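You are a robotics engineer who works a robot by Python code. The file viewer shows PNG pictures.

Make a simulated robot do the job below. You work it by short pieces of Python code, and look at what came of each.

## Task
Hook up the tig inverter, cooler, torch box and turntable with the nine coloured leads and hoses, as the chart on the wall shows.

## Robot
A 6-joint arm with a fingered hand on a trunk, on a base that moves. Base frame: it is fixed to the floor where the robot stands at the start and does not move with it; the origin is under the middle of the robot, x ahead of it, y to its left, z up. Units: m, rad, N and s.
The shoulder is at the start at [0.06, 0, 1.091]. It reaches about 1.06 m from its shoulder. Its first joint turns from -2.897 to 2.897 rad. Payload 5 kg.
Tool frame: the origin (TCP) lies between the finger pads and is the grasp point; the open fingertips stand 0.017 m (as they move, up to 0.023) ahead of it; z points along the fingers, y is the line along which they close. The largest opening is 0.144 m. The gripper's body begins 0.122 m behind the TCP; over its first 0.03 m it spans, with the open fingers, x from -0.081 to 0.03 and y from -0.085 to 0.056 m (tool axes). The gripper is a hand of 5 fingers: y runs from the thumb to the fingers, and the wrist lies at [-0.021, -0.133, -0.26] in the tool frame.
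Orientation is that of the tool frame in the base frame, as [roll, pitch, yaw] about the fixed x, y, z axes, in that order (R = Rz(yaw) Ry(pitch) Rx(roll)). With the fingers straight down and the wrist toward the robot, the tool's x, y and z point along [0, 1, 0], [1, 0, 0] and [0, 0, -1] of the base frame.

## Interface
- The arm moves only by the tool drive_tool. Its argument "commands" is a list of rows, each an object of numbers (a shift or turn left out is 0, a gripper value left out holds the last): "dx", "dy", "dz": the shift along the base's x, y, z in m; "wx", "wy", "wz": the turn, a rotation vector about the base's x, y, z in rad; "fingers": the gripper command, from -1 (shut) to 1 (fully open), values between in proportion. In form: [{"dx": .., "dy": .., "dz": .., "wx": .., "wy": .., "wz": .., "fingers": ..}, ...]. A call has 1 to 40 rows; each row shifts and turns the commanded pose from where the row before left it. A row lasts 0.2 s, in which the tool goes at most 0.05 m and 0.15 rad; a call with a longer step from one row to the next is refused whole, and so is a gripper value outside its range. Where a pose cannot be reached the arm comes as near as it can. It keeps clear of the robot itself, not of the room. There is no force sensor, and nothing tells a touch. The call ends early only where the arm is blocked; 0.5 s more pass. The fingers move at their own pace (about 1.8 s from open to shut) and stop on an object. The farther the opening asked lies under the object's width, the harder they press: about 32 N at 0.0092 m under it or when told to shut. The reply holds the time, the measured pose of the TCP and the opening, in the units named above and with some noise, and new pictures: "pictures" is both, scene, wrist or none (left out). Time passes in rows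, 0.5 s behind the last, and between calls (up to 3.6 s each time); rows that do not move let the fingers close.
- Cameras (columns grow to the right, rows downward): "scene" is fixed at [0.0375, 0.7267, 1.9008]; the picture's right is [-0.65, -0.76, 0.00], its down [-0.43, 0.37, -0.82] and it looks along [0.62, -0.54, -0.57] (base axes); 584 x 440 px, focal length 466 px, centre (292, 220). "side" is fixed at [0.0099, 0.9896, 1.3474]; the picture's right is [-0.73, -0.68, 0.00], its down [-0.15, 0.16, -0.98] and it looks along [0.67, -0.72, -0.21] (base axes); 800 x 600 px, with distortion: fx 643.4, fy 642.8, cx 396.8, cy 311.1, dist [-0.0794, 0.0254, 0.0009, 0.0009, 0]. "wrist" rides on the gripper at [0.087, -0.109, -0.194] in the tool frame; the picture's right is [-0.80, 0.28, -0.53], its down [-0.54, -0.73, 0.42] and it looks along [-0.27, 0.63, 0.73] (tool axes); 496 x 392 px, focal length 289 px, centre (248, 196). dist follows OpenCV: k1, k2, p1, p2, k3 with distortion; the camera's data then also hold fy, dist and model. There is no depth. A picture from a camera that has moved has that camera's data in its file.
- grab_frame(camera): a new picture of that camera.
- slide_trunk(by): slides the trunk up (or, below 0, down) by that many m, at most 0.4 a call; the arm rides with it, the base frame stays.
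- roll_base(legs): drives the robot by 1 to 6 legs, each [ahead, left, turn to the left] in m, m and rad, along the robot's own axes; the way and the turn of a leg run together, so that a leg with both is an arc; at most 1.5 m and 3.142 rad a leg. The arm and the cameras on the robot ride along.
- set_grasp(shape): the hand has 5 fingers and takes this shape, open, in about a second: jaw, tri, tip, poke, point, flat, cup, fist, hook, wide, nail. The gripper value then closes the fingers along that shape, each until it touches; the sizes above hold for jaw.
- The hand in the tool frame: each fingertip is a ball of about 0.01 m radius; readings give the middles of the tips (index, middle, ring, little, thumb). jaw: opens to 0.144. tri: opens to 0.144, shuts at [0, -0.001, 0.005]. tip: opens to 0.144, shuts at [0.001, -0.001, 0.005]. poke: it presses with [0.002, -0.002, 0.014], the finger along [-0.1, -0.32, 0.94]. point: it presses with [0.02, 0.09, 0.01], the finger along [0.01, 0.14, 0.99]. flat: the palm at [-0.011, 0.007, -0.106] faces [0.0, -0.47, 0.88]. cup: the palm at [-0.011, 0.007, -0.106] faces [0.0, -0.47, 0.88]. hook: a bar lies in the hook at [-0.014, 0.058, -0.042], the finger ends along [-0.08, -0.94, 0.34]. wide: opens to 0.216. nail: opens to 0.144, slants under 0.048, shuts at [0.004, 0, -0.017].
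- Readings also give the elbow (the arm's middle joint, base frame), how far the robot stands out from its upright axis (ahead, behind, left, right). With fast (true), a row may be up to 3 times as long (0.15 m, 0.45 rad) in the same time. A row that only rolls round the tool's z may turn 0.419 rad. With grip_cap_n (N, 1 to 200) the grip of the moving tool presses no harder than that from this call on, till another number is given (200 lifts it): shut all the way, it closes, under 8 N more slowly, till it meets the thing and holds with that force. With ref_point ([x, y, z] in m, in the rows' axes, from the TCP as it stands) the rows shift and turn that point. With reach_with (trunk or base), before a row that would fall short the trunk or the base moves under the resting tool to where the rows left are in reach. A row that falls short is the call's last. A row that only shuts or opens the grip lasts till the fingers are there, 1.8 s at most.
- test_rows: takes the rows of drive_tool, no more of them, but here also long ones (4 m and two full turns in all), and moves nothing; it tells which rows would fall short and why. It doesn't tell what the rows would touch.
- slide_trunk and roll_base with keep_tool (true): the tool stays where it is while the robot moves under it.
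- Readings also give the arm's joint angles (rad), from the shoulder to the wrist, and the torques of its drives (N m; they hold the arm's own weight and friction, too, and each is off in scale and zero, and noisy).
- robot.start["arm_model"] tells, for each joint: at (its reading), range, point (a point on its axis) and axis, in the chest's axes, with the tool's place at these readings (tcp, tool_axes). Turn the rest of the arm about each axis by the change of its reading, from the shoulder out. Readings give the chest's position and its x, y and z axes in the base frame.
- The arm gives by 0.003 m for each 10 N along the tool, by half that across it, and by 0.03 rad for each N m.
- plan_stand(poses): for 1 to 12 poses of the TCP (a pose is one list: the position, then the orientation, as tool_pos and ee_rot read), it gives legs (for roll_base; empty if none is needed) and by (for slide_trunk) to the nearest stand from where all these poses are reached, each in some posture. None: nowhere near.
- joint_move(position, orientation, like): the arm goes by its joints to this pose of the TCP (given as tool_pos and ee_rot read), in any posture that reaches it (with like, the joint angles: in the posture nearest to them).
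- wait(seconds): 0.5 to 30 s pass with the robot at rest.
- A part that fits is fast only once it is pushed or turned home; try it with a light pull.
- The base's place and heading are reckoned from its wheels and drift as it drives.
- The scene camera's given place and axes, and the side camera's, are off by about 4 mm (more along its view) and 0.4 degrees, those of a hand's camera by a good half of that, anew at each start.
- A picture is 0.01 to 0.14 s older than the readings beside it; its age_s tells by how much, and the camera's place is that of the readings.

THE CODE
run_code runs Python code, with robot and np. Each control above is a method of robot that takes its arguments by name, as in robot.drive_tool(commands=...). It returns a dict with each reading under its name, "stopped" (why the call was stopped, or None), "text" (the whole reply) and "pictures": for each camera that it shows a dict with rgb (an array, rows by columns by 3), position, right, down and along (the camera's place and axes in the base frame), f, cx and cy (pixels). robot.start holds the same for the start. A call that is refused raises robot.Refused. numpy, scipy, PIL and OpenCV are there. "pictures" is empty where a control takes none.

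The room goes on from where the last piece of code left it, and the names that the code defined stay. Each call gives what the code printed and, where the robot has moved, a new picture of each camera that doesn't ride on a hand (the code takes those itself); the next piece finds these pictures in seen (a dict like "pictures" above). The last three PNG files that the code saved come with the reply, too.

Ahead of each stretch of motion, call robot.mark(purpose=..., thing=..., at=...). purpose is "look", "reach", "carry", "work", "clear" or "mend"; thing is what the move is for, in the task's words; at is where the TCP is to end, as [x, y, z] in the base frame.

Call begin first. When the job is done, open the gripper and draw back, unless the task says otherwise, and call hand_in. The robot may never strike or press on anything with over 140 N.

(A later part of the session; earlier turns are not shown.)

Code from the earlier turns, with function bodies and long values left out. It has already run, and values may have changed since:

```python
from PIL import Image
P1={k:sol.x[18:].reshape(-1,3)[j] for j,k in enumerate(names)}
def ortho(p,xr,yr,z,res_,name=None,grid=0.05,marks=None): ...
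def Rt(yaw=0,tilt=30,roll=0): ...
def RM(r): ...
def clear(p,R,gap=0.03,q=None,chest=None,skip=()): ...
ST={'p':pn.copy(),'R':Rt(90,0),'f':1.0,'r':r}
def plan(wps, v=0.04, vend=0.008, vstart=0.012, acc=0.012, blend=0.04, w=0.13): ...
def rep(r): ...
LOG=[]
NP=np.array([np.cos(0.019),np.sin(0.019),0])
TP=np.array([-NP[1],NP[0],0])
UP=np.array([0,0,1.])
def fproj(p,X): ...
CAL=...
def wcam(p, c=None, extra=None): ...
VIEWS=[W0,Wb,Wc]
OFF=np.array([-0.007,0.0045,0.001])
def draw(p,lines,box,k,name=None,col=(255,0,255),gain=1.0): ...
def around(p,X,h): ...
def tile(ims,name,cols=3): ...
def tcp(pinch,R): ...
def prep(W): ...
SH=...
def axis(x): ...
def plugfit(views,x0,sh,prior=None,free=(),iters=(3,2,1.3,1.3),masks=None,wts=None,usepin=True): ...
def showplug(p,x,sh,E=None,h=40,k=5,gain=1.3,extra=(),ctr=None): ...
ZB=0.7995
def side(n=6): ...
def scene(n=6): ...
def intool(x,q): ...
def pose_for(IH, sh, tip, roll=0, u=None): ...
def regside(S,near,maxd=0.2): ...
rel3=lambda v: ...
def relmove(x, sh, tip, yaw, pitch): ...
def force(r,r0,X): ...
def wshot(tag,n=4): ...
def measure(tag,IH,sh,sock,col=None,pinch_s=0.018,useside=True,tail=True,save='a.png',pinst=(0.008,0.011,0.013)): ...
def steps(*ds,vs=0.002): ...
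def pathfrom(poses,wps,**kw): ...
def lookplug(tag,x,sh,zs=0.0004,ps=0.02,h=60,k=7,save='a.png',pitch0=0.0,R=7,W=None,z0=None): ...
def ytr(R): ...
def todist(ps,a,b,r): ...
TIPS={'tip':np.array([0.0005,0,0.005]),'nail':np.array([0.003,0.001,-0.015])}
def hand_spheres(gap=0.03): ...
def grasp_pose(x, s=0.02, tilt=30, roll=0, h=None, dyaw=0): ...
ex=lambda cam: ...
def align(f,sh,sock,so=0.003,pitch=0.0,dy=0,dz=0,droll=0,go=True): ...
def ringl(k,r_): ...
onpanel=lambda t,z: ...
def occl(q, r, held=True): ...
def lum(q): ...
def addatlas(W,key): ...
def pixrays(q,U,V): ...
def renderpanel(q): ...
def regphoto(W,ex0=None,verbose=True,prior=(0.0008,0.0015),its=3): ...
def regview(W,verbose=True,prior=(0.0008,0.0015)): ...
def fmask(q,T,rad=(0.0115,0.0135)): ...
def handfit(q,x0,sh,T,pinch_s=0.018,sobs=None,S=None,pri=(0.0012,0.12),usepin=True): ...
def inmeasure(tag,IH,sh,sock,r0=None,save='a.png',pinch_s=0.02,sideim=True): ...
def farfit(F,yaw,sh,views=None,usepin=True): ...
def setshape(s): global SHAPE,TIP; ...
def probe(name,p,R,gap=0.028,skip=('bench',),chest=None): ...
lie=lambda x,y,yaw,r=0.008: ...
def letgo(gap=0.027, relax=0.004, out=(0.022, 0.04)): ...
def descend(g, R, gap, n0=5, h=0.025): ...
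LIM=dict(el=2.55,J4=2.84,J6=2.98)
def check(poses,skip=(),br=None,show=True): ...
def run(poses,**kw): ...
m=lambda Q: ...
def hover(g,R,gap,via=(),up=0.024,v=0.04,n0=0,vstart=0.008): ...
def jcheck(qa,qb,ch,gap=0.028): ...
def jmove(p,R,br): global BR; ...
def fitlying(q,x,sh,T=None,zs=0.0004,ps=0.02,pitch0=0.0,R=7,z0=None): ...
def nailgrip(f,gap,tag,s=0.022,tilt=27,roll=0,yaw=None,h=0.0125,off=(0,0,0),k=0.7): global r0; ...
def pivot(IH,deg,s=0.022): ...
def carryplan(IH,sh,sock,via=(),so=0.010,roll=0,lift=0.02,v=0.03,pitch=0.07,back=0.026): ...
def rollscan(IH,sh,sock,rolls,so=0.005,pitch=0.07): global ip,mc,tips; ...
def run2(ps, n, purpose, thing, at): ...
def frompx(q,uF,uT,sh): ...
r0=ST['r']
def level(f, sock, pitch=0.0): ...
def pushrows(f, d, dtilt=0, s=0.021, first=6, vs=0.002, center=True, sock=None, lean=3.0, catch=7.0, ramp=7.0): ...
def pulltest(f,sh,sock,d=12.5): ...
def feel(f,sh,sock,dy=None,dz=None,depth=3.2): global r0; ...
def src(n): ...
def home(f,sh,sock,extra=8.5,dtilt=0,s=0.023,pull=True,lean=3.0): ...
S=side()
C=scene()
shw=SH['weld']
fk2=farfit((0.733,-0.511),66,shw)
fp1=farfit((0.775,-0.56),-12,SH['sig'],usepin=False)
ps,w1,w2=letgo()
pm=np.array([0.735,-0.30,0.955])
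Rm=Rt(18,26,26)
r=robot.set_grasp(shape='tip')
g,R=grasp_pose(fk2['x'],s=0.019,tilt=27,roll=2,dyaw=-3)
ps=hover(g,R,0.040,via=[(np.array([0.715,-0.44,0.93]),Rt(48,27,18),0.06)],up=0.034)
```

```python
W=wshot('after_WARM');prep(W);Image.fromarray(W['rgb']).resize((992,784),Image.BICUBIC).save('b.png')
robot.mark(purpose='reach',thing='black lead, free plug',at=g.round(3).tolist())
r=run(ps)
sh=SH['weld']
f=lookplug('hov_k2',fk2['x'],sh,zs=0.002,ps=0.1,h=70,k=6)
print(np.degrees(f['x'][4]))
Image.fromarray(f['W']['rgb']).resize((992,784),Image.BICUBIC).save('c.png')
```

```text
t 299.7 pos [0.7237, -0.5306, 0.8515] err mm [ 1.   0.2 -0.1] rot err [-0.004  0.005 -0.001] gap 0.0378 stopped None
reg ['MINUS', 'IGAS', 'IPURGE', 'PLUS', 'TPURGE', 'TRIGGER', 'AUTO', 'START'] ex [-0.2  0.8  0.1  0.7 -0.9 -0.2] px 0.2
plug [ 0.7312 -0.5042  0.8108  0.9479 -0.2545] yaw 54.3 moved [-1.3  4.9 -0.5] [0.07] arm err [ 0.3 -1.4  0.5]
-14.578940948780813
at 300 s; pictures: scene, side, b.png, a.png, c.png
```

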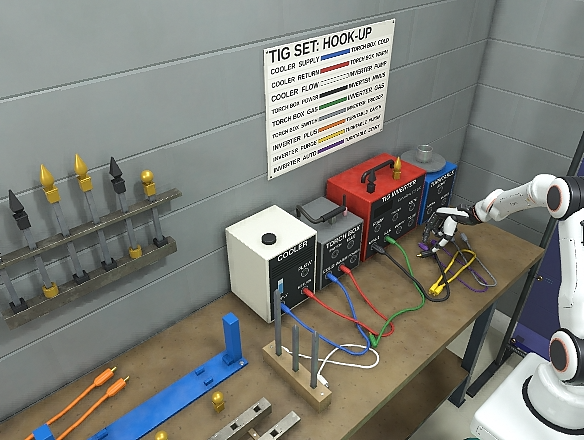

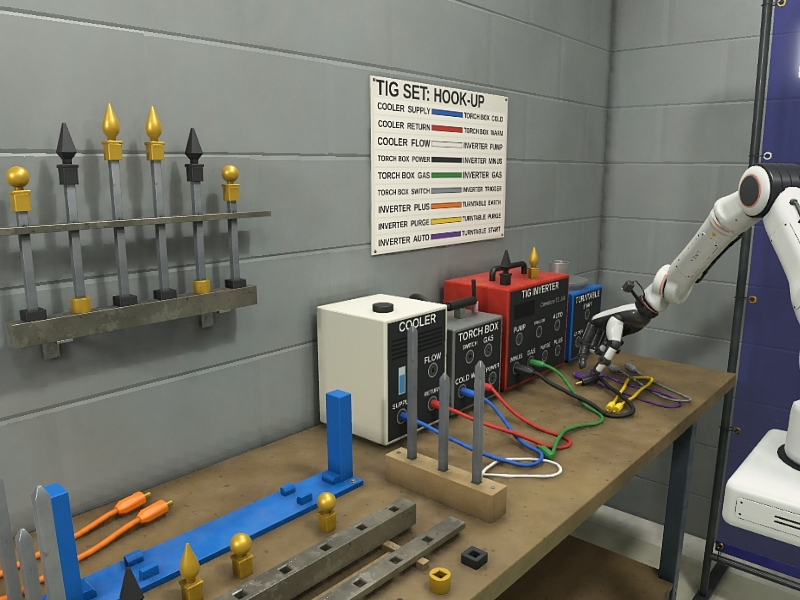

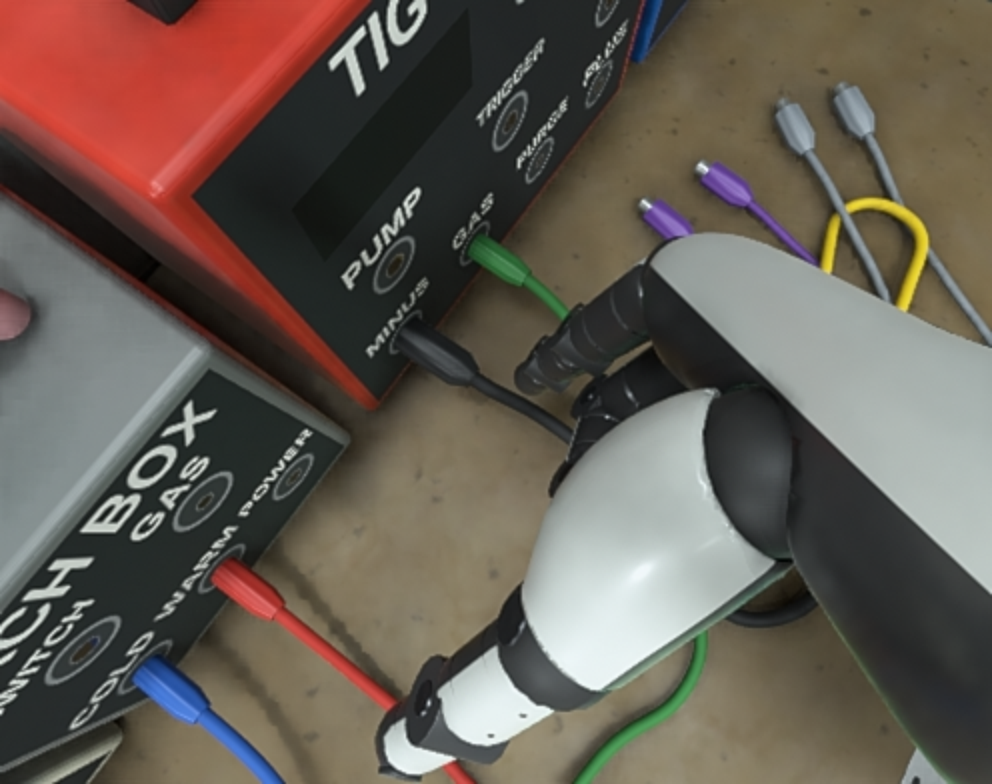

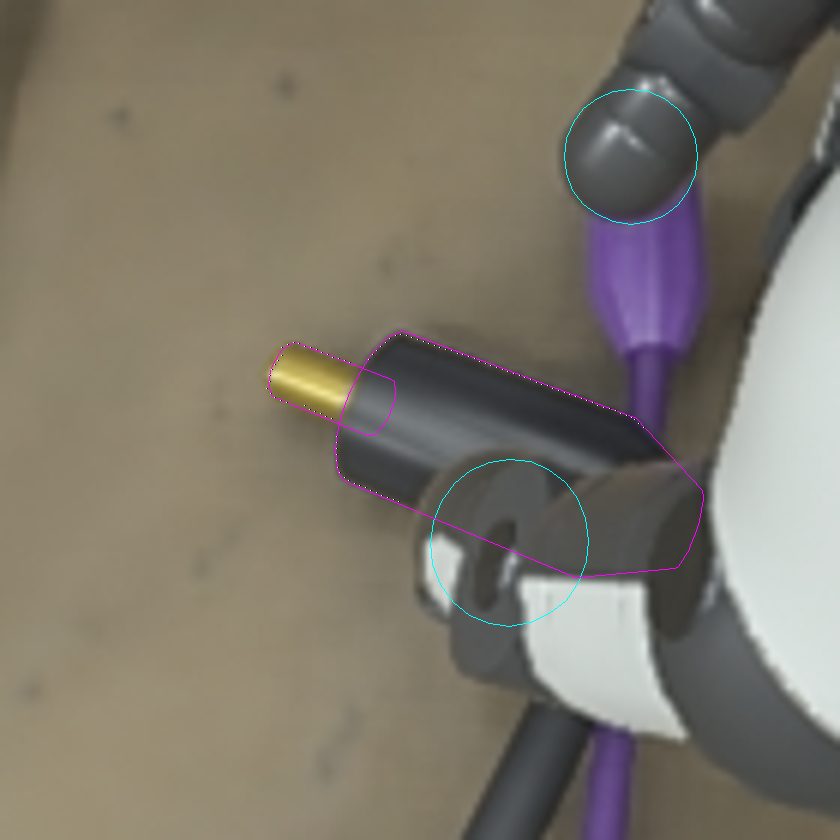

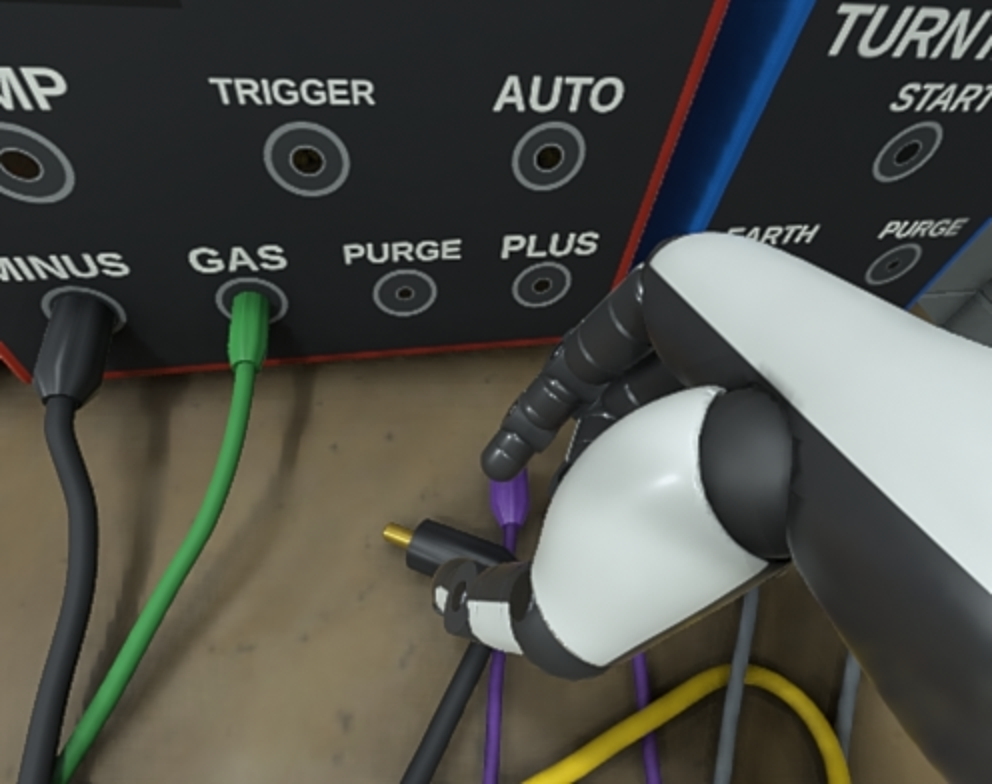

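```python
q=f['q'];m=fmask(q,f['T'])
Sr,_=regside(S,P1['PLUS'])
f3=plugfit([q,Sr,C],f['x'],sh,prior=lambda z:[(z[2]-ZB-0.012)/0.0007,(z[4]+0.12)/0.1],masks=[m,None,None],iters=(2,1.5,1,1))
print(f3['x'],np.degrees(f3['x'][3:]),f3['rms'])
tile([showplug(v,f3['x'],sh,None,h=h_,k=k_) for v,h_,k_ in((q,48,4),(Sr,16,12),(C,16,12))],'a.png',3)
for k,v in f['W']['rings'].items():print(k,rel3(onpanel(q,v['uv'])-P1[k]) if 0 else (fproj(q,P1[k])[0]-v['uv']).round(2),v['n'])
print(len(VIEWS),[v['tag'] if 'tag' in v else '?' for v in VIEWS])
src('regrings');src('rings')
```

```text
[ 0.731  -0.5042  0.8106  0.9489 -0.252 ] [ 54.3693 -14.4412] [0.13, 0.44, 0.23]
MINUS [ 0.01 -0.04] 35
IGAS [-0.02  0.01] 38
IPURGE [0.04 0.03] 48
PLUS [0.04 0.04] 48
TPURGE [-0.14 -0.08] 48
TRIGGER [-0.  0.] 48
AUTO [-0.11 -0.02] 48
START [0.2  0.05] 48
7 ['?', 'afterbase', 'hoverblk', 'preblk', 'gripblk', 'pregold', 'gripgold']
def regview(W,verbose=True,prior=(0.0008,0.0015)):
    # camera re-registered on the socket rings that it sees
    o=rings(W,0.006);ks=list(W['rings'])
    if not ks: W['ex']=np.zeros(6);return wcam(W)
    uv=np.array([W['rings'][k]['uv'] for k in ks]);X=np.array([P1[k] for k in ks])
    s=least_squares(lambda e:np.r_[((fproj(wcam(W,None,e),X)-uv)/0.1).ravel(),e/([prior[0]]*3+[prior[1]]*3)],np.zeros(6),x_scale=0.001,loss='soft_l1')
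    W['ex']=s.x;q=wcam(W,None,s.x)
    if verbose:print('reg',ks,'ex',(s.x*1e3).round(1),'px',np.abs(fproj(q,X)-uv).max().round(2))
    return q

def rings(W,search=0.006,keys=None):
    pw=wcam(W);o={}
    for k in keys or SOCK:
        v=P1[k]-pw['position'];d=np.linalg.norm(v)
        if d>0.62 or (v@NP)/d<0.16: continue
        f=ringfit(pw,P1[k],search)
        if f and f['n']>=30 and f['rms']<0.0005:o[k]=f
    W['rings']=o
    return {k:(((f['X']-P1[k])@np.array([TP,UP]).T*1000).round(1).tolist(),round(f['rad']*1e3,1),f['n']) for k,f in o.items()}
at 300 s; pictures: a.png
```

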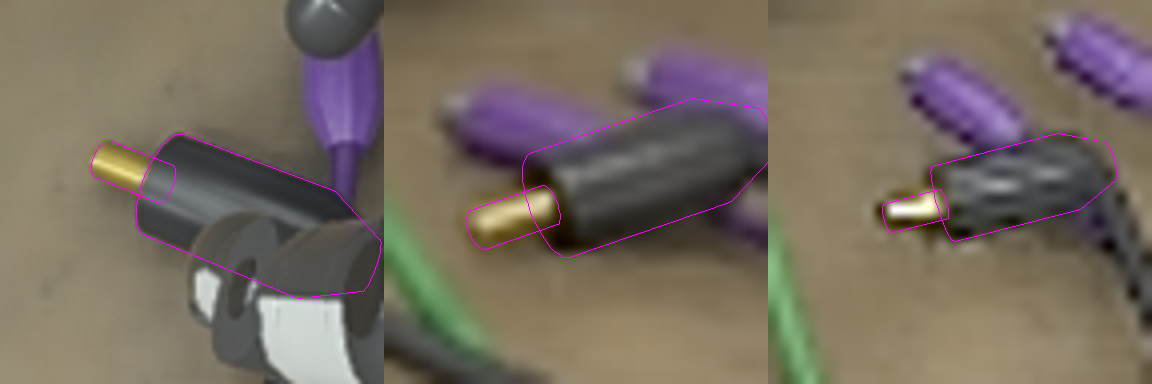

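```python
VIEWS.append(f['W']);W=LOG[-2];regview(W);VIEWS.append(W)
x=f3['x'].copy();g,R=grasp_pose(x,s=0.021,tilt=21,roll=1,h=0.014,dyaw=1);g=g-f['err']*0.7
u=axis(x)*[1,1,0];r0=ST['r']
ps=plan([(g+u*0.012+[0,0,0.016],R,0.035),(g+u*0.008+[0,0,0.003],R,0.035,0.008),(g,R,0.035,0.005)],v=0.012,vstart=0.005,vend=0.003,blend=0.006);check(ps)
r=run(ps+[(g,R,-1.0)],grip_cap_n=200)
print('tips',np.array(r['fingertips'])[[0,4]].tolist(),'force',force(r,r0,g)[0])
f2=lookplug('grip_k2',x,sh,zs=0.001,ps=0.1,h=45,k=8,pitch0=x[4]);print('pitch',np.degrees(f2['x'][4]),'tips over bench',((f2['T'][:,2]-ZB)*1e3).round(1))
IHg=intool(f2['x'],f2['q']);print(IHg)
c=f2['x'][:3];u=axis(f2['x']);print('tips along',((f2['T']-c)@u*1e3).round(1),'over axis',(((f2['T']-c)-np.outer((f2['T']-c)@u,u))[:,2]*1e3).round(1))
```

```text
reg ['COLD', 'WARM', 'POWER', 'MINUS', 'IGAS', 'SWITCH', 'TGAS', 'PUMP', 'TRIGGER'] ex [ 0.3 -0.8  0.   2.2 -1.   0.5] px 0.07
rows 6 clear (0.0038, 'bench', 0, 5) J4 1.00..1.18 J5 0.38..0.57 J6 -1.17..-1.08 elbow 1.73..1.81 maxstep 0.13
t 302.7 pos [0.7183, -0.5224, 0.8186] err mm [ 0.5 -0.7  2. ] rot err [ 0.001  0.004 -0.002] gap 0.0168 stopped None
tips [[0.0016, 0.0185, 0.0065], [0.0, -0.0204, 0.0037]] force [ 1.1 -0.   3.5]
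reg ['IGAS', 'IPURGE', 'PLUS', 'EARTH', 'TPURGE', 'TRIGGER', 'AUTO', 'START'] ex [-1.5  0.6 -1.1 -0.2  0.1 -0.9] px 0.18
plug [ 0.7288 -0.5035  0.8104  0.988  -0.1639] yaw 56.6 moved [-2.2  0.8 -0.2] [0.15] arm err [-1.  -0.9  1.1]
pitch -9.388729481448255 tips over bench [12.3 15.1]
(array([ 0.0185, -0.0008,  0.0149]), array([ 0.8627, -0.0188,  0.5053]))
tips along [-19.2 -21.3] over axis [-1.7  0.7]
at 303 s; pictures: scene, side, a.png
```

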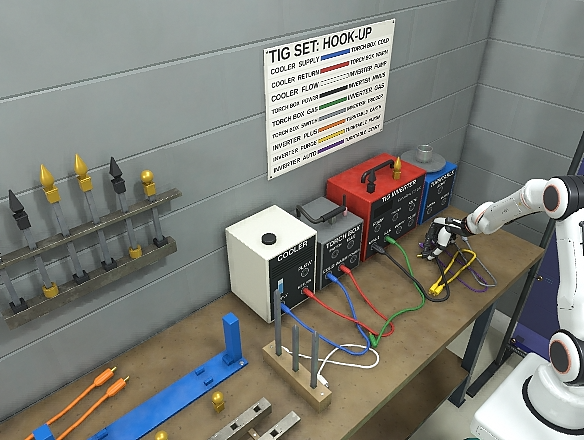

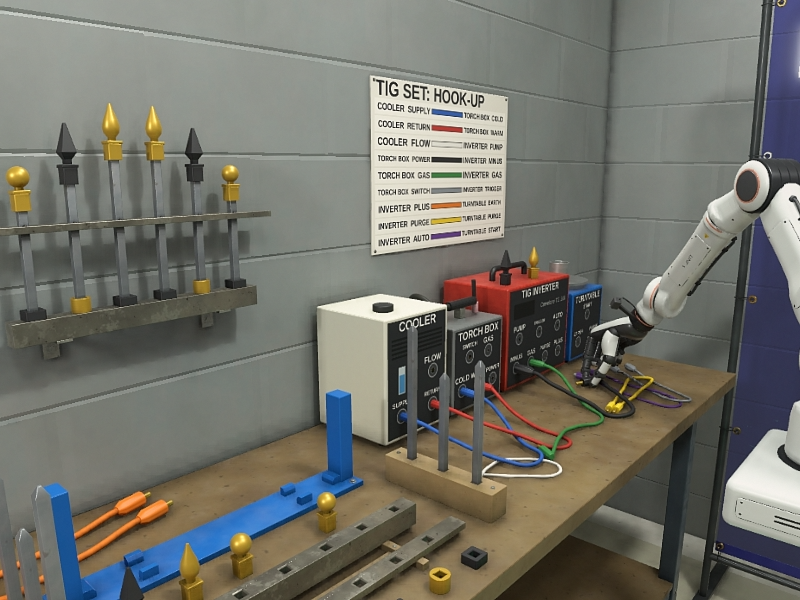

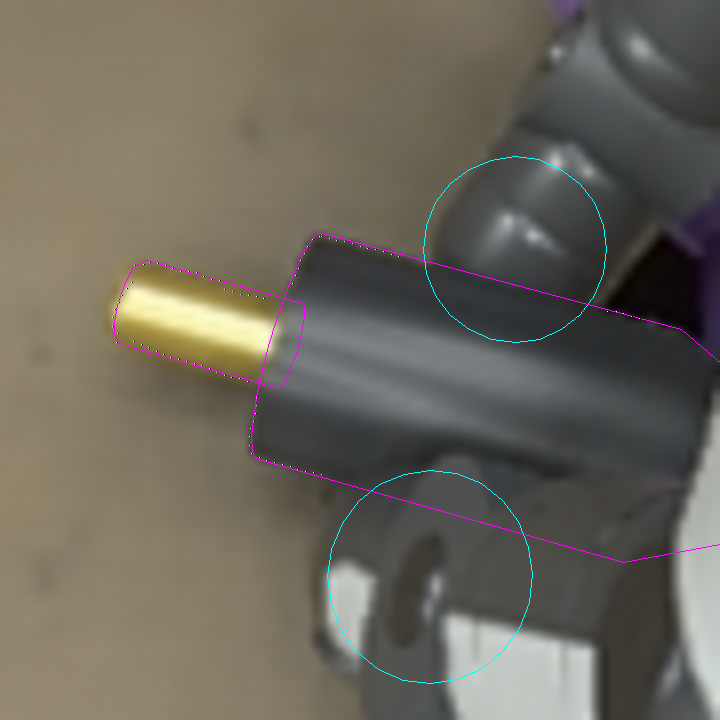

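```python
IH=pivot(IHg,4,s=0.02)
u=axis(np.r_[0,0,0,CAL['ang'],0.07]);pS,RS=pose_for(IH,sh,P1['POWER']-NP*0.012,roll=8,u=u)
ps=plan([(ST['p']+[0,0,0.025],None,None,0.012),(np.array([0.70,-0.46,0.89]),Rt(42,24,14)),(np.array([0.70,-0.33,0.905]),Rt(12,26,18)),(np.array([0.735,-0.255,0.88]),RS),(pS-NP*0.012,RS,None,0.012),(pS,RS,None,0.006)],v=0.03,vend=0.003,vstart=0.006,acc=0.008)
print(ytr(RS));check(ps[2:]+[(pS+NP*0.034,RS,-1)])
robot.mark(purpose='carry',thing='black lead plug to TORCH BOX POWER',at=pS.round(3).tolist())
r=run(ps)
f=measure('so_POWER',IH,sh,'POWER',None,pinch_s=0.02,pinst=(0.009,0.012,0.015))
```

```text
[ 0.3 30.3  8. ]
rows 19 clear (0.0052, 'tbox', 0, 18) J4 -1.27..0.96 J5 0.39..0.81 J6 -0.91..2.54 elbow 1.73..2.09 maxstep 0.43
t 308.1 pos [0.7905, -0.2549, 0.8604] err mm [ 1.2 -0.2  0.9] rot err [0.001 0.    0.001] gap 0.0168 stopped None
reg ['WARM', 'POWER', 'SWITCH', 'TGAS', 'PUMP'] ex [ 0.1 -0.7 -0.9  0.3  0.1  0.6] px 0.1
wrist only [-10.6  -1.8   0.4] [-1.3  4.1] [0.08] 71.5
with side  [-10.6  -2.   -0.1] [-1.4  3.5] [0.08] 71.6 [0.47, -0.47, -0.01]
tool tilt 29.9 fingers [[0.0016, 0.0185, 0.0065], [0.0018, -0.0194, 0.0044]] arm err [ 0.5 -0.3  0.2]
at 308 s; pictures: scene, side, a.png
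```

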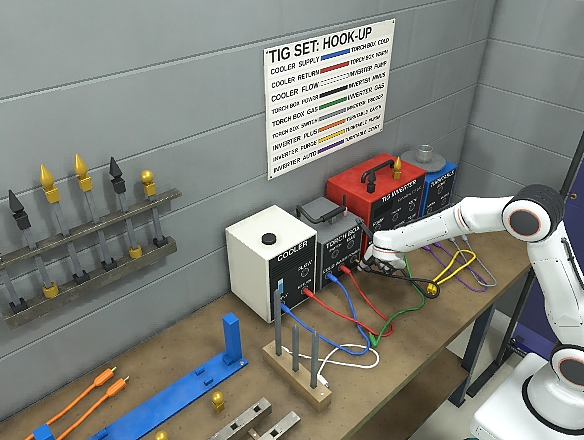

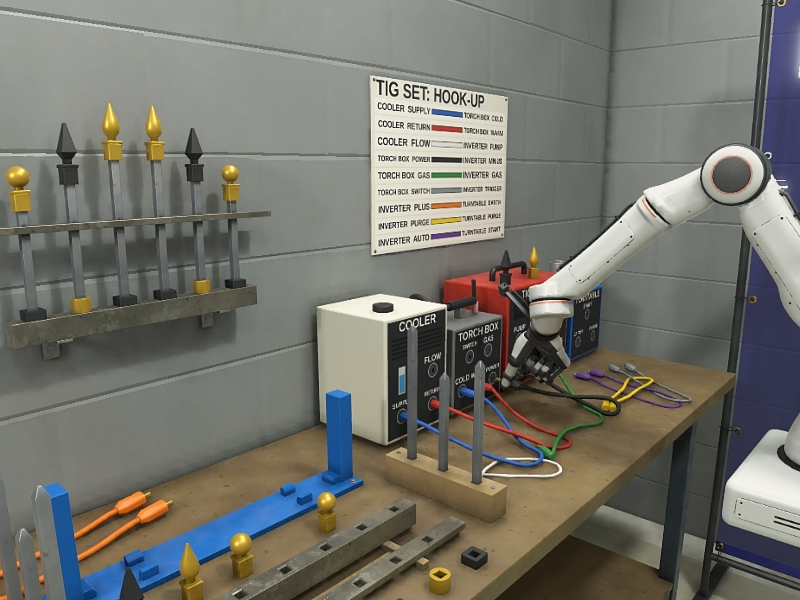

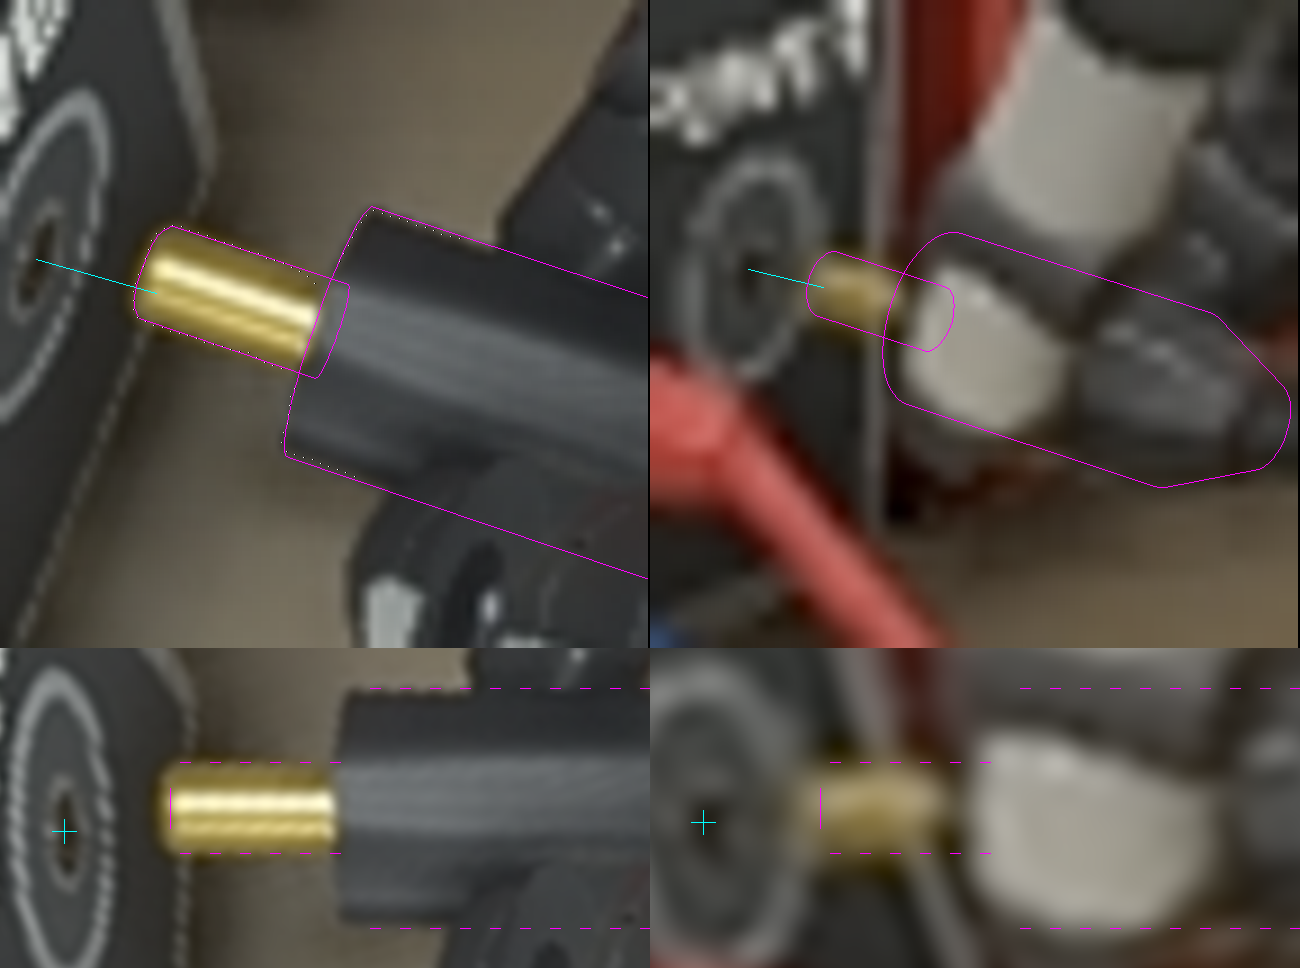

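```python
def alignfeel(f,sh,sock,pitch=0.02,dy=0.0,dz=0.0,depth=3.2):
    global r0
    r0=ST['r'];t=P1[sock]-NP*0.003+TP*dy*1e-3+UP*dz*1e-3;p,R=relmove(f['x'],sh,t,CAL['ang'],pitch)
    room=(t-f['tip'])@NP
    ps=plan([(p-NP*max(0.0,min(0.002,room*0.4)),R,None),(p,R,None,0.002),(p+NP*(3+depth)*1e-3,R,None,0.0018)],v=0.003,vstart=0.003,vend=0.0015,w=0.025,blend=0.001)
    check(ps+[(p+NP*(0.003+sh['lp']+0.004),R,-1)]);run(ps)
    return inmeasure('t1_'+sock,f['IH'],sh,sock,r0)
robot.mark(purpose='work',thing='black lead plug into TORCH BOX POWER',at=(ST['p']+NP*0.03).round(3).tolist())
f=alignfeel(f,sh,'POWER',pitch=0.025,dz=0.3)
```

```text
rows 8 clear (0.0064, 'tbox', 0, 7) J4 -1.23..-1.16 J5 0.79..0.82 J6 2.33..2.45 elbow 1.72..1.84 maxstep 0.07
t 309.8 pos [0.8046, -0.2551, 0.8626] err mm [ 1.5 -1.5  1.2] rot err [-0.001 -0.     0.003] gap 0.0168 stopped None
reg ['WARM', 'TGAS'] ex [-0.6 -0.7 -0.6 -0.8  0.5 -0.1] px 0.02
photo reg n 13636 ex [-0.6 -0.9 -0.7  0.1  0.5  0.2] corr 0.972
face-socket [-13.7  -0.2   0.9] tip [4.3 0.9 1.4] face if no slip [-13.5  -1.1   0.4] [3.3 1.5] [0.21]
fingers [[0.0016, 0.0185, 0.0065], [0.0015, -0.0195, 0.0039]] arm err [ 1.8 -1.4  0.8] force [-0.6 -0.1 -1.2]
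at 310 s; pictures: scene, side, a.png
```

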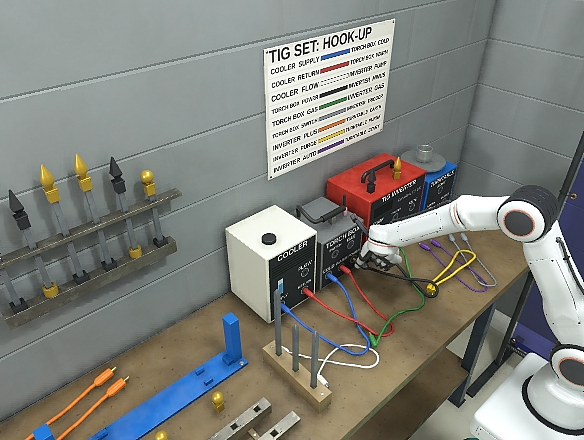

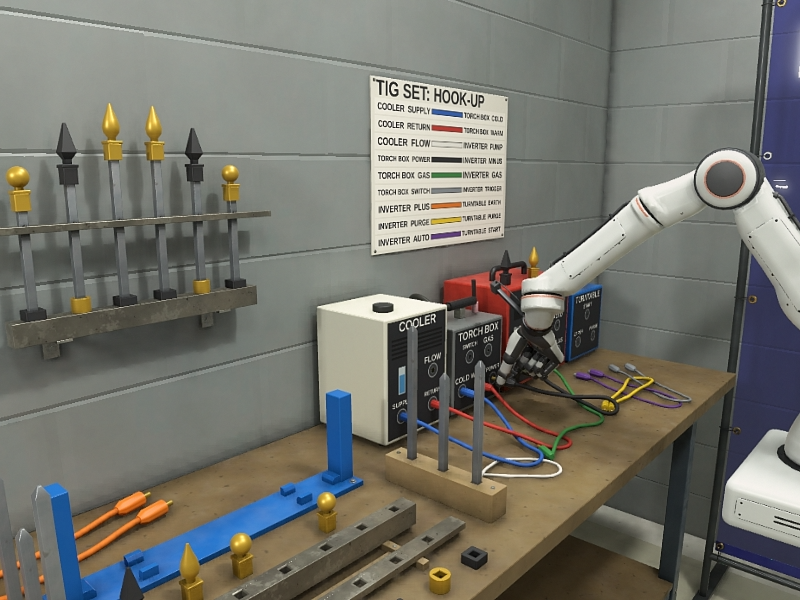

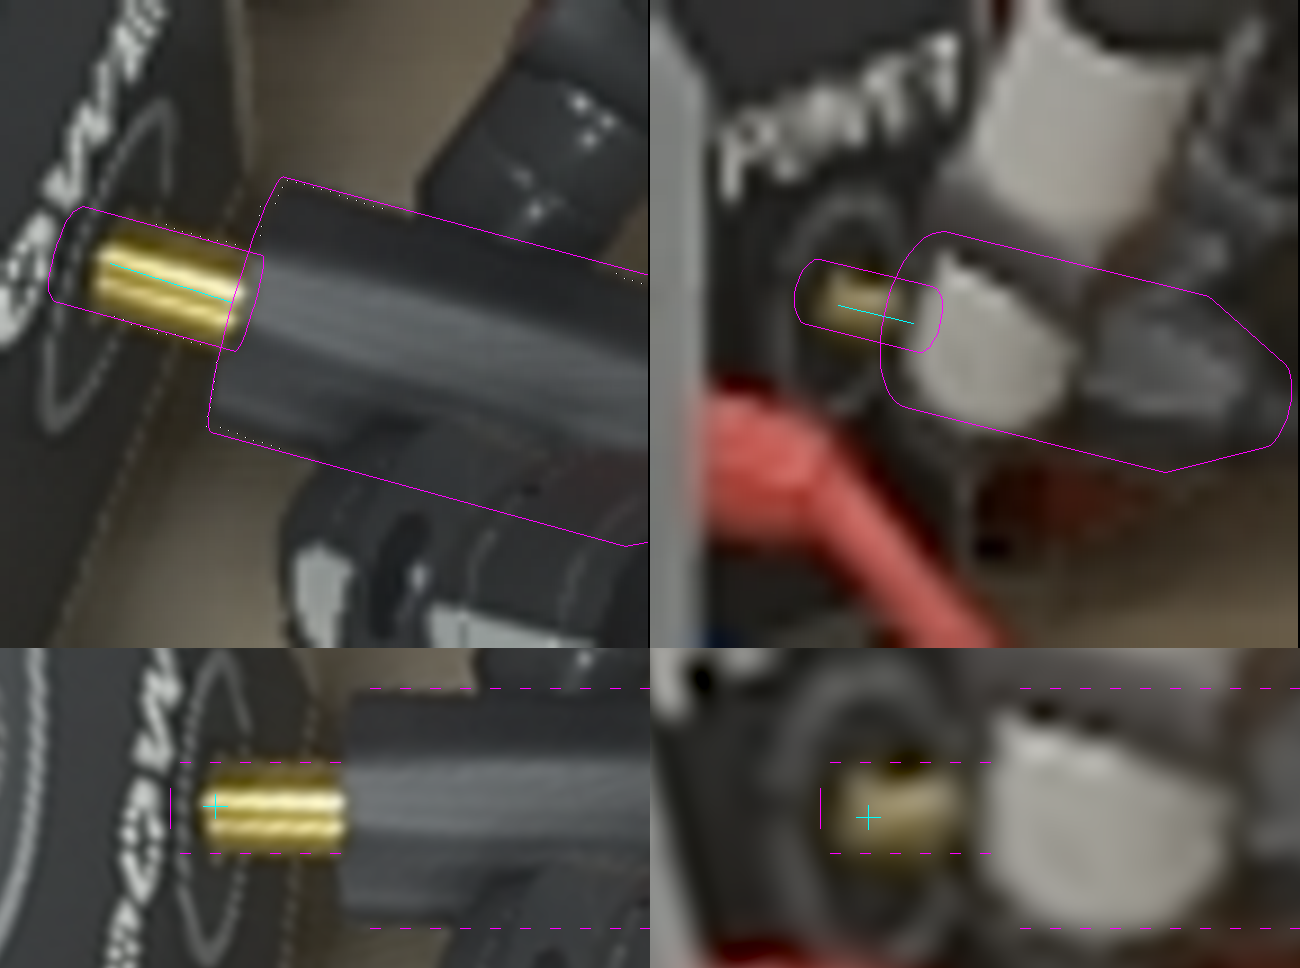

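```python
f=home(level(f,'POWER',0.015),sh,'POWER',s=0.02,extra=8,lean=1.5)
```

```text
push [21.5  2.8  0.8]
t 312.3 pos [0.8155, -0.2544, 0.863] err mm [-9.1 -3.9  0.7] rot err [-0.002  0.008 -0.012] gap 0.0166 stopped None
reg ['WARM', 'TGAS'] ex [-0.2  0.3 -0.6  0.3 -0.7 -0.4] px 0.03
photo reg n 9378 ex [-0.3  0.  -0.9  0.7 -1.4  0.7] corr 0.958
face-socket [-6.  -0.2 -0.5] tip [12.  -0.1 -0.2] face if no slip [-3.1  0.1 -0.5] [0.4 0.8] [0.1]
fingers [[0.0013, 0.0186, 0.0063], [-0.0014, -0.018, 0.0029]] arm err [-9.2 -3.2 -0.1] force [-23.4  -2.    3.1]
at 312 s; pictures: scene, side, b.png
```

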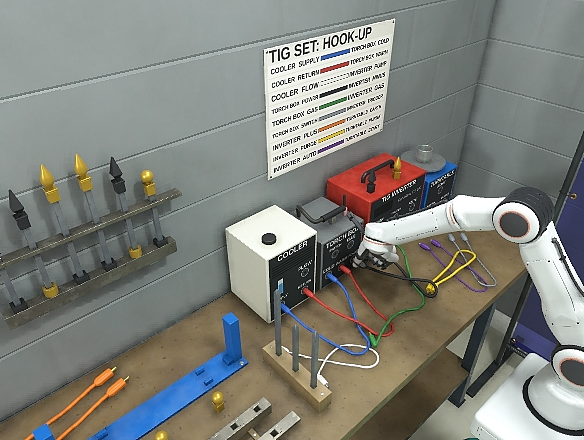

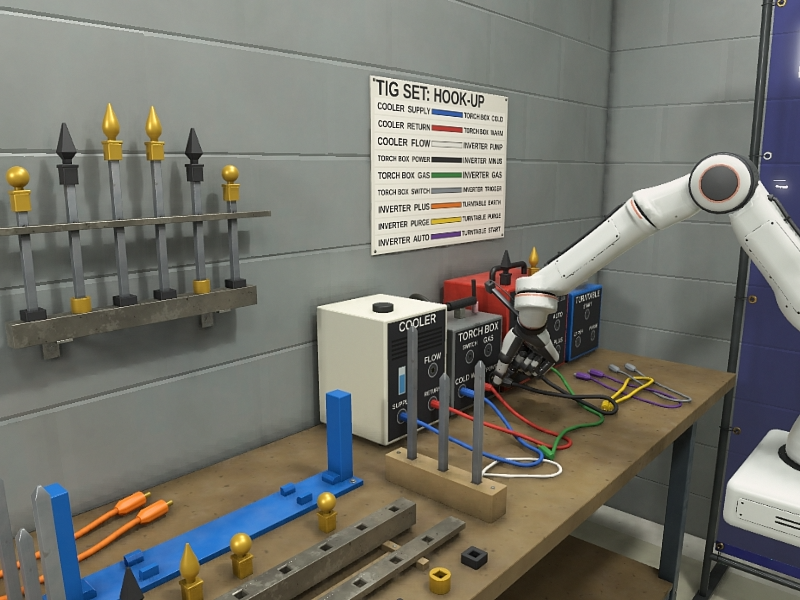

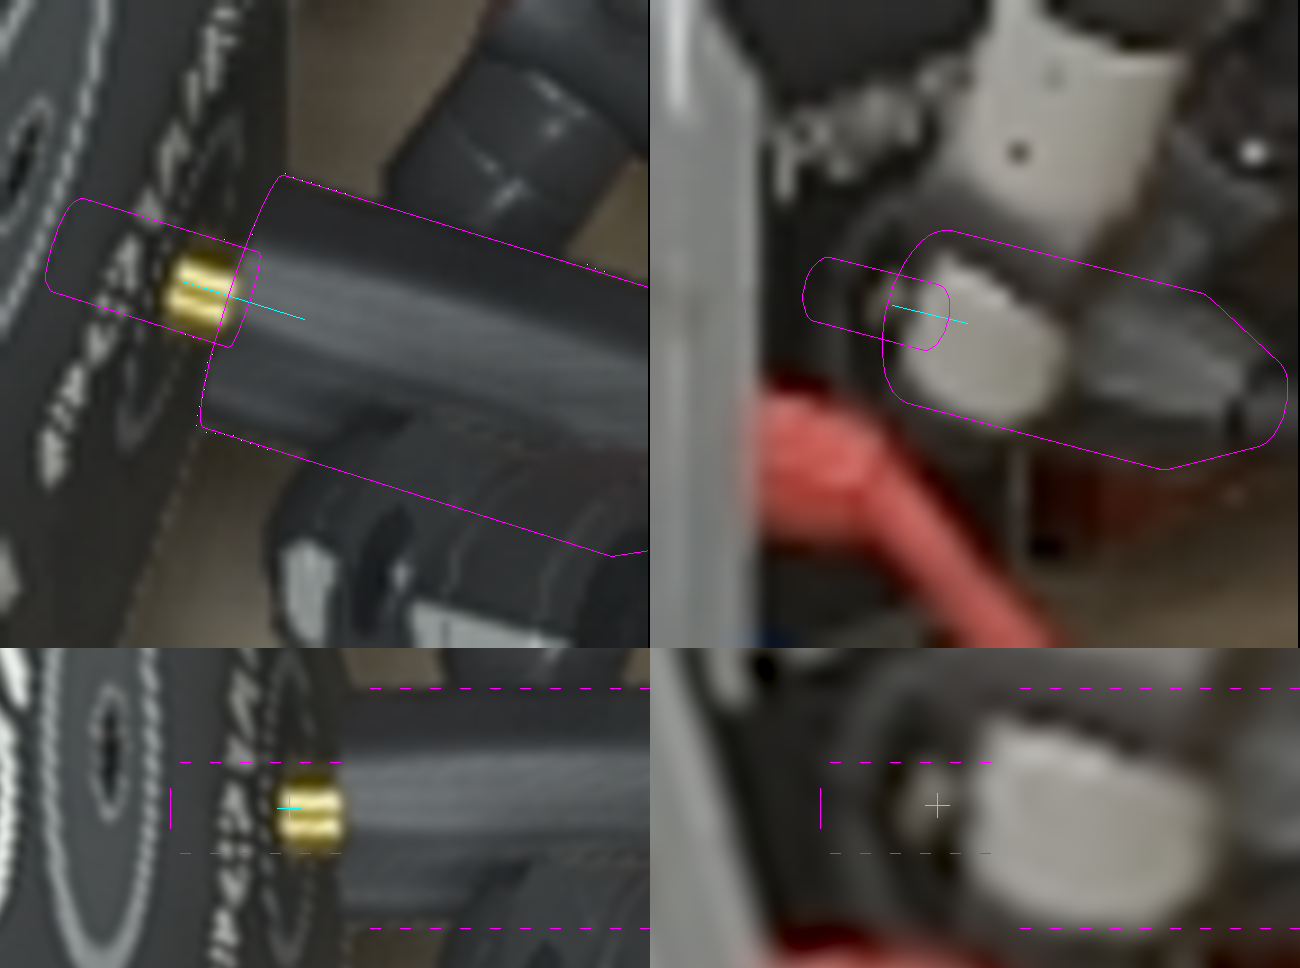

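```python
ims=[]
for i in range(22,29):
    W=LOG[i];k='MINUS';e=rel3(np.array(W['r']['tool_pos'])-W['cmd'][0])
    print(i,W['tag'],'cmd',rel3(W['cmd'][0]-P1[k]),ytr(W['cmd'][1]),'err',e,'F',force(W['r'],LOG[21]['r'],P1[k])[0],np.array(W['r']['fingertips'])[[0,4]].tolist())
    if 'raw' not in W:prep(W)
    q=wcam(W,None,W.get('ex'));ims.append(draw(q,[],around(q,P1[k]-NP*0.012,36),5,gain=1.5))
print('now',rel3(ST['p']-P1['POWER']),ytr(ST['R']))
tile(ims,'a.png',4)
```

```text
22 near_MINUS cmd [-49.    1.    3.3] [ 0.6 27.1 -0. ] err [ 0.   0.2 -1.4] F [-2.4  0.6  1. ] [[0.0027, 0.019, 0.0051], [0.0031, -0.0185, 0.0039]]
23 t1_MINUS cmd [-44.    2.4   4.4] [ 0.6 27.1 -0. ] err [-1.2 -1.1 -0.4] F [-3.   0.8  1.8] [[0.0027, 0.019, 0.0051], [0.0031, -0.0185, 0.0039]]
24 t2_MINUS cmd [-39.    2.4   4.7] [ 0.6 27.1 -0. ] err [-2.  -0.2 -0.6] F [-3.9  0.  -0.8] [[0.0027, 0.019, 0.0051], [0.0022, -0.0183, 0.0039]]
25 t3_MINUS cmd [-27.    2.4   4.7] [ 0.6 27.1 -0. ] err [-5.8 -1.   0.2] F [-12.1  -0.   -1. ] [[0.0027, 0.019, 0.0051], [0.0018, -0.0182, 0.0046]]
26 t4_MINUS cmd [-20.    2.7   4.3] [ 0.6 27.1 -0. ] err [-7.8 -0.4 -0.2] F [-17.9   1.2   2.4] [[0.0027, 0.019, 0.0051], [0.0018, -0.0182, 0.0046]]
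27 push cmd [-17.    2.7   4.3] [ 0.6 27.1 -0. ] err [-8.5 -1.2 -0.1] F [-19.2  -0.3   1.9] [[0.0016, 0.0195, 0.0057], [-0.0016, -0.0179, 0.0038]]
28 pull cmd [-30.    2.7   4.3] [ 0.6 27.1 -0. ] err [ 2.8 -0.9  0.7] F [ 7.1 -2.  -2.4] [[0.0016, 0.0195, 0.0057], [0.0007, -0.0184, 0.0045]]
now [-18.1   2.8   3.4] [ 1.4 28.2  8. ]
at 312 s; pictures: a.png
```

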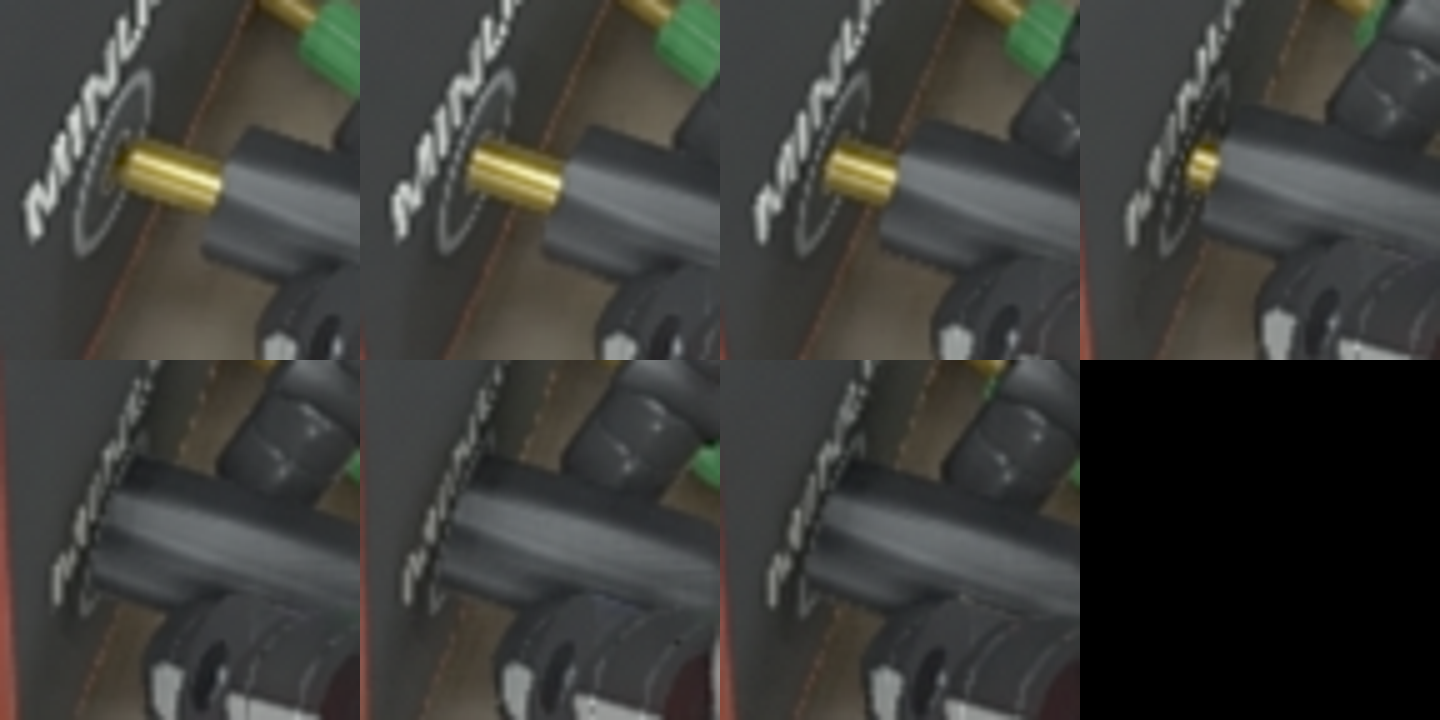

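```python
r=run(steps((1.0,2.2,0.6),(3.5,0.3,0),vs=0.0015));ST['lean']=ST['lean']+TP*0.0022
f=inmeasure('t3_POWER',f['IH'],sh,'POWER',r0,save='b.png')
```

```text
t 313.6 pos [0.8194, -0.2526, 0.8622] err mm [-9.7 -4.6 -0.7] rot err [-0.002  0.014 -0.016] gap 0.0167 stopped None
reg ['TGAS'] ex [ 0.3  0.7 -0.1  0.3 -0.2  0.1] px 0.0
photo reg n 7889 ex [ 0.5  0.1 -1.7  0.7 -0.7  1.5] corr 0.947
face-socket [-3. -0.  0.] tip [15.   0.1  0.5] face if no slip [-2.8  0.9  0. ] [0.4 1.5] [0.21]
fingers [[0.0013, 0.0186, 0.0063], [-0.0034, -0.0174, 0.0025]] arm err [-10.5  -4.4  -0.2] force [-27.1  -4.4   4.2]
at 314 s; pictures: scene, side, b.png
```

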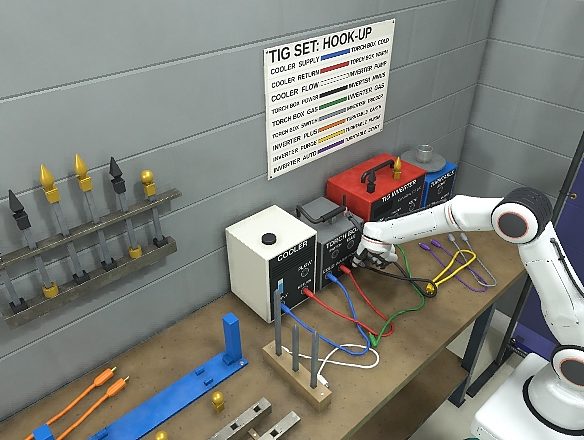

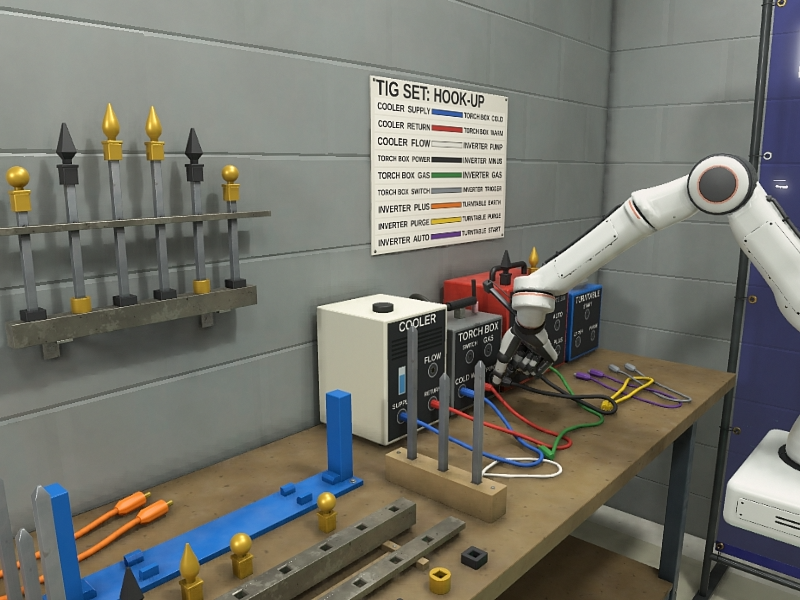

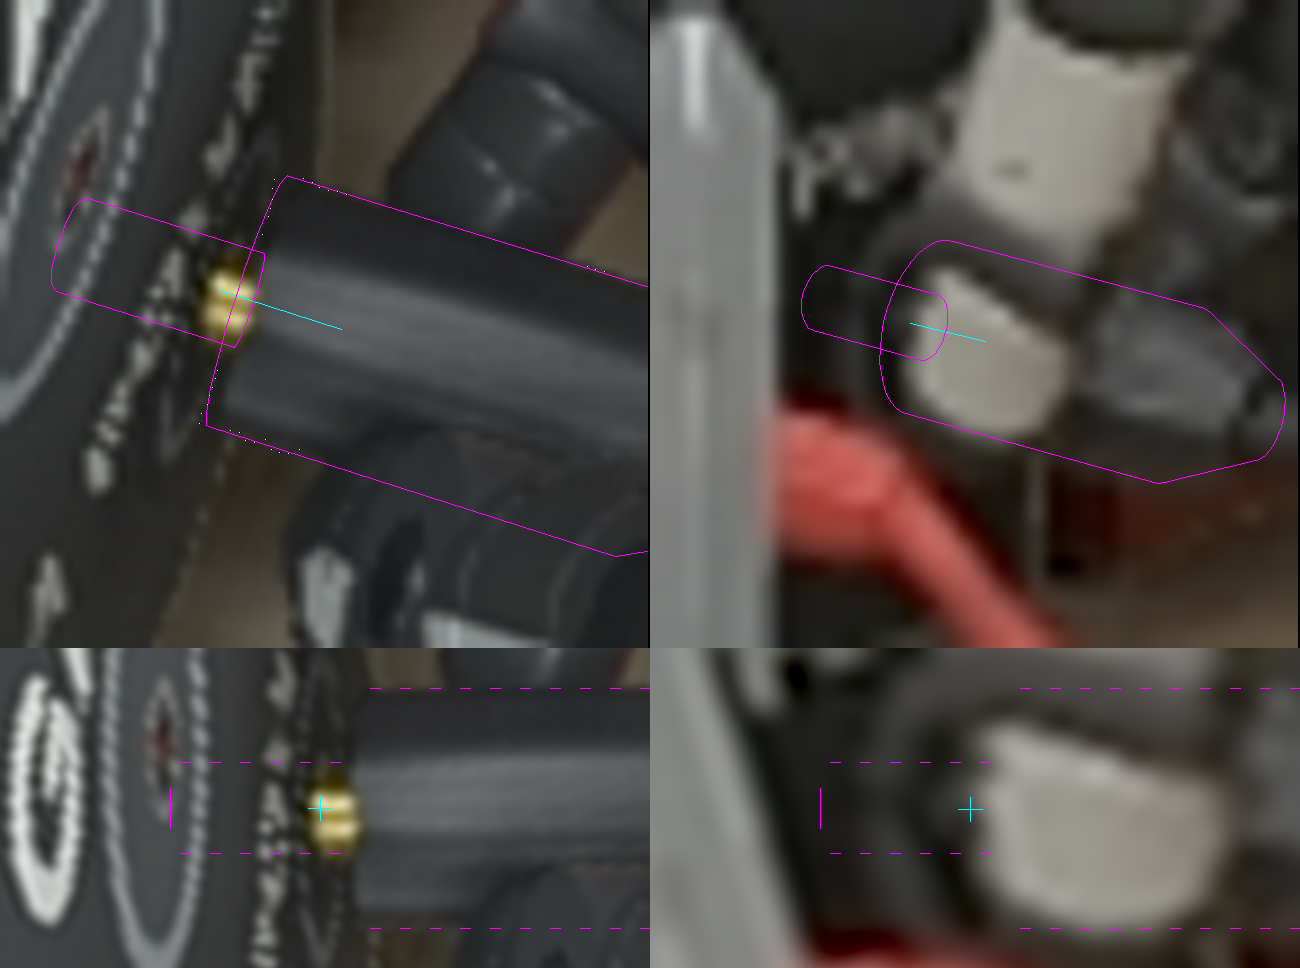

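```python
r=run(steps((1.5,0.3,1.3),(3.0,0,0),vs=0.0015));ST['lean']=ST['lean']+UP*0.001
f=inmeasure('t4_POWER',f['IH'],sh,'POWER',r0,save='b.png')
```

```text
t 314.6 pos [0.8228, -0.2526, 0.8647] err mm [-10.8  -5.    0.5] rot err [-0.002  0.014 -0.018] gap 0.0167 stopped None
reg ['TGAS'] ex [-0.3  0.5 -0.2  0.3  0.2 -0. ] px 0.0
photo reg n 6333 ex [-0.3  0.2 -1.   0.6  0.1  0.5] corr 0.943
face-socket [ 2.3 -0.7  0.9] tip [20.3 -0.9  1.8] face if no slip [1.2 0.4 0.9] [-0.4  3. ] [0.18]
fingers [[0.0008, 0.0198, 0.0062], [-0.0034, -0.0174, 0.0025]] arm err [-10.8  -4.3  -0.6] force [-26.6  -4.2   2.3]
at 315 s; pictures: scene, side, b.png
```

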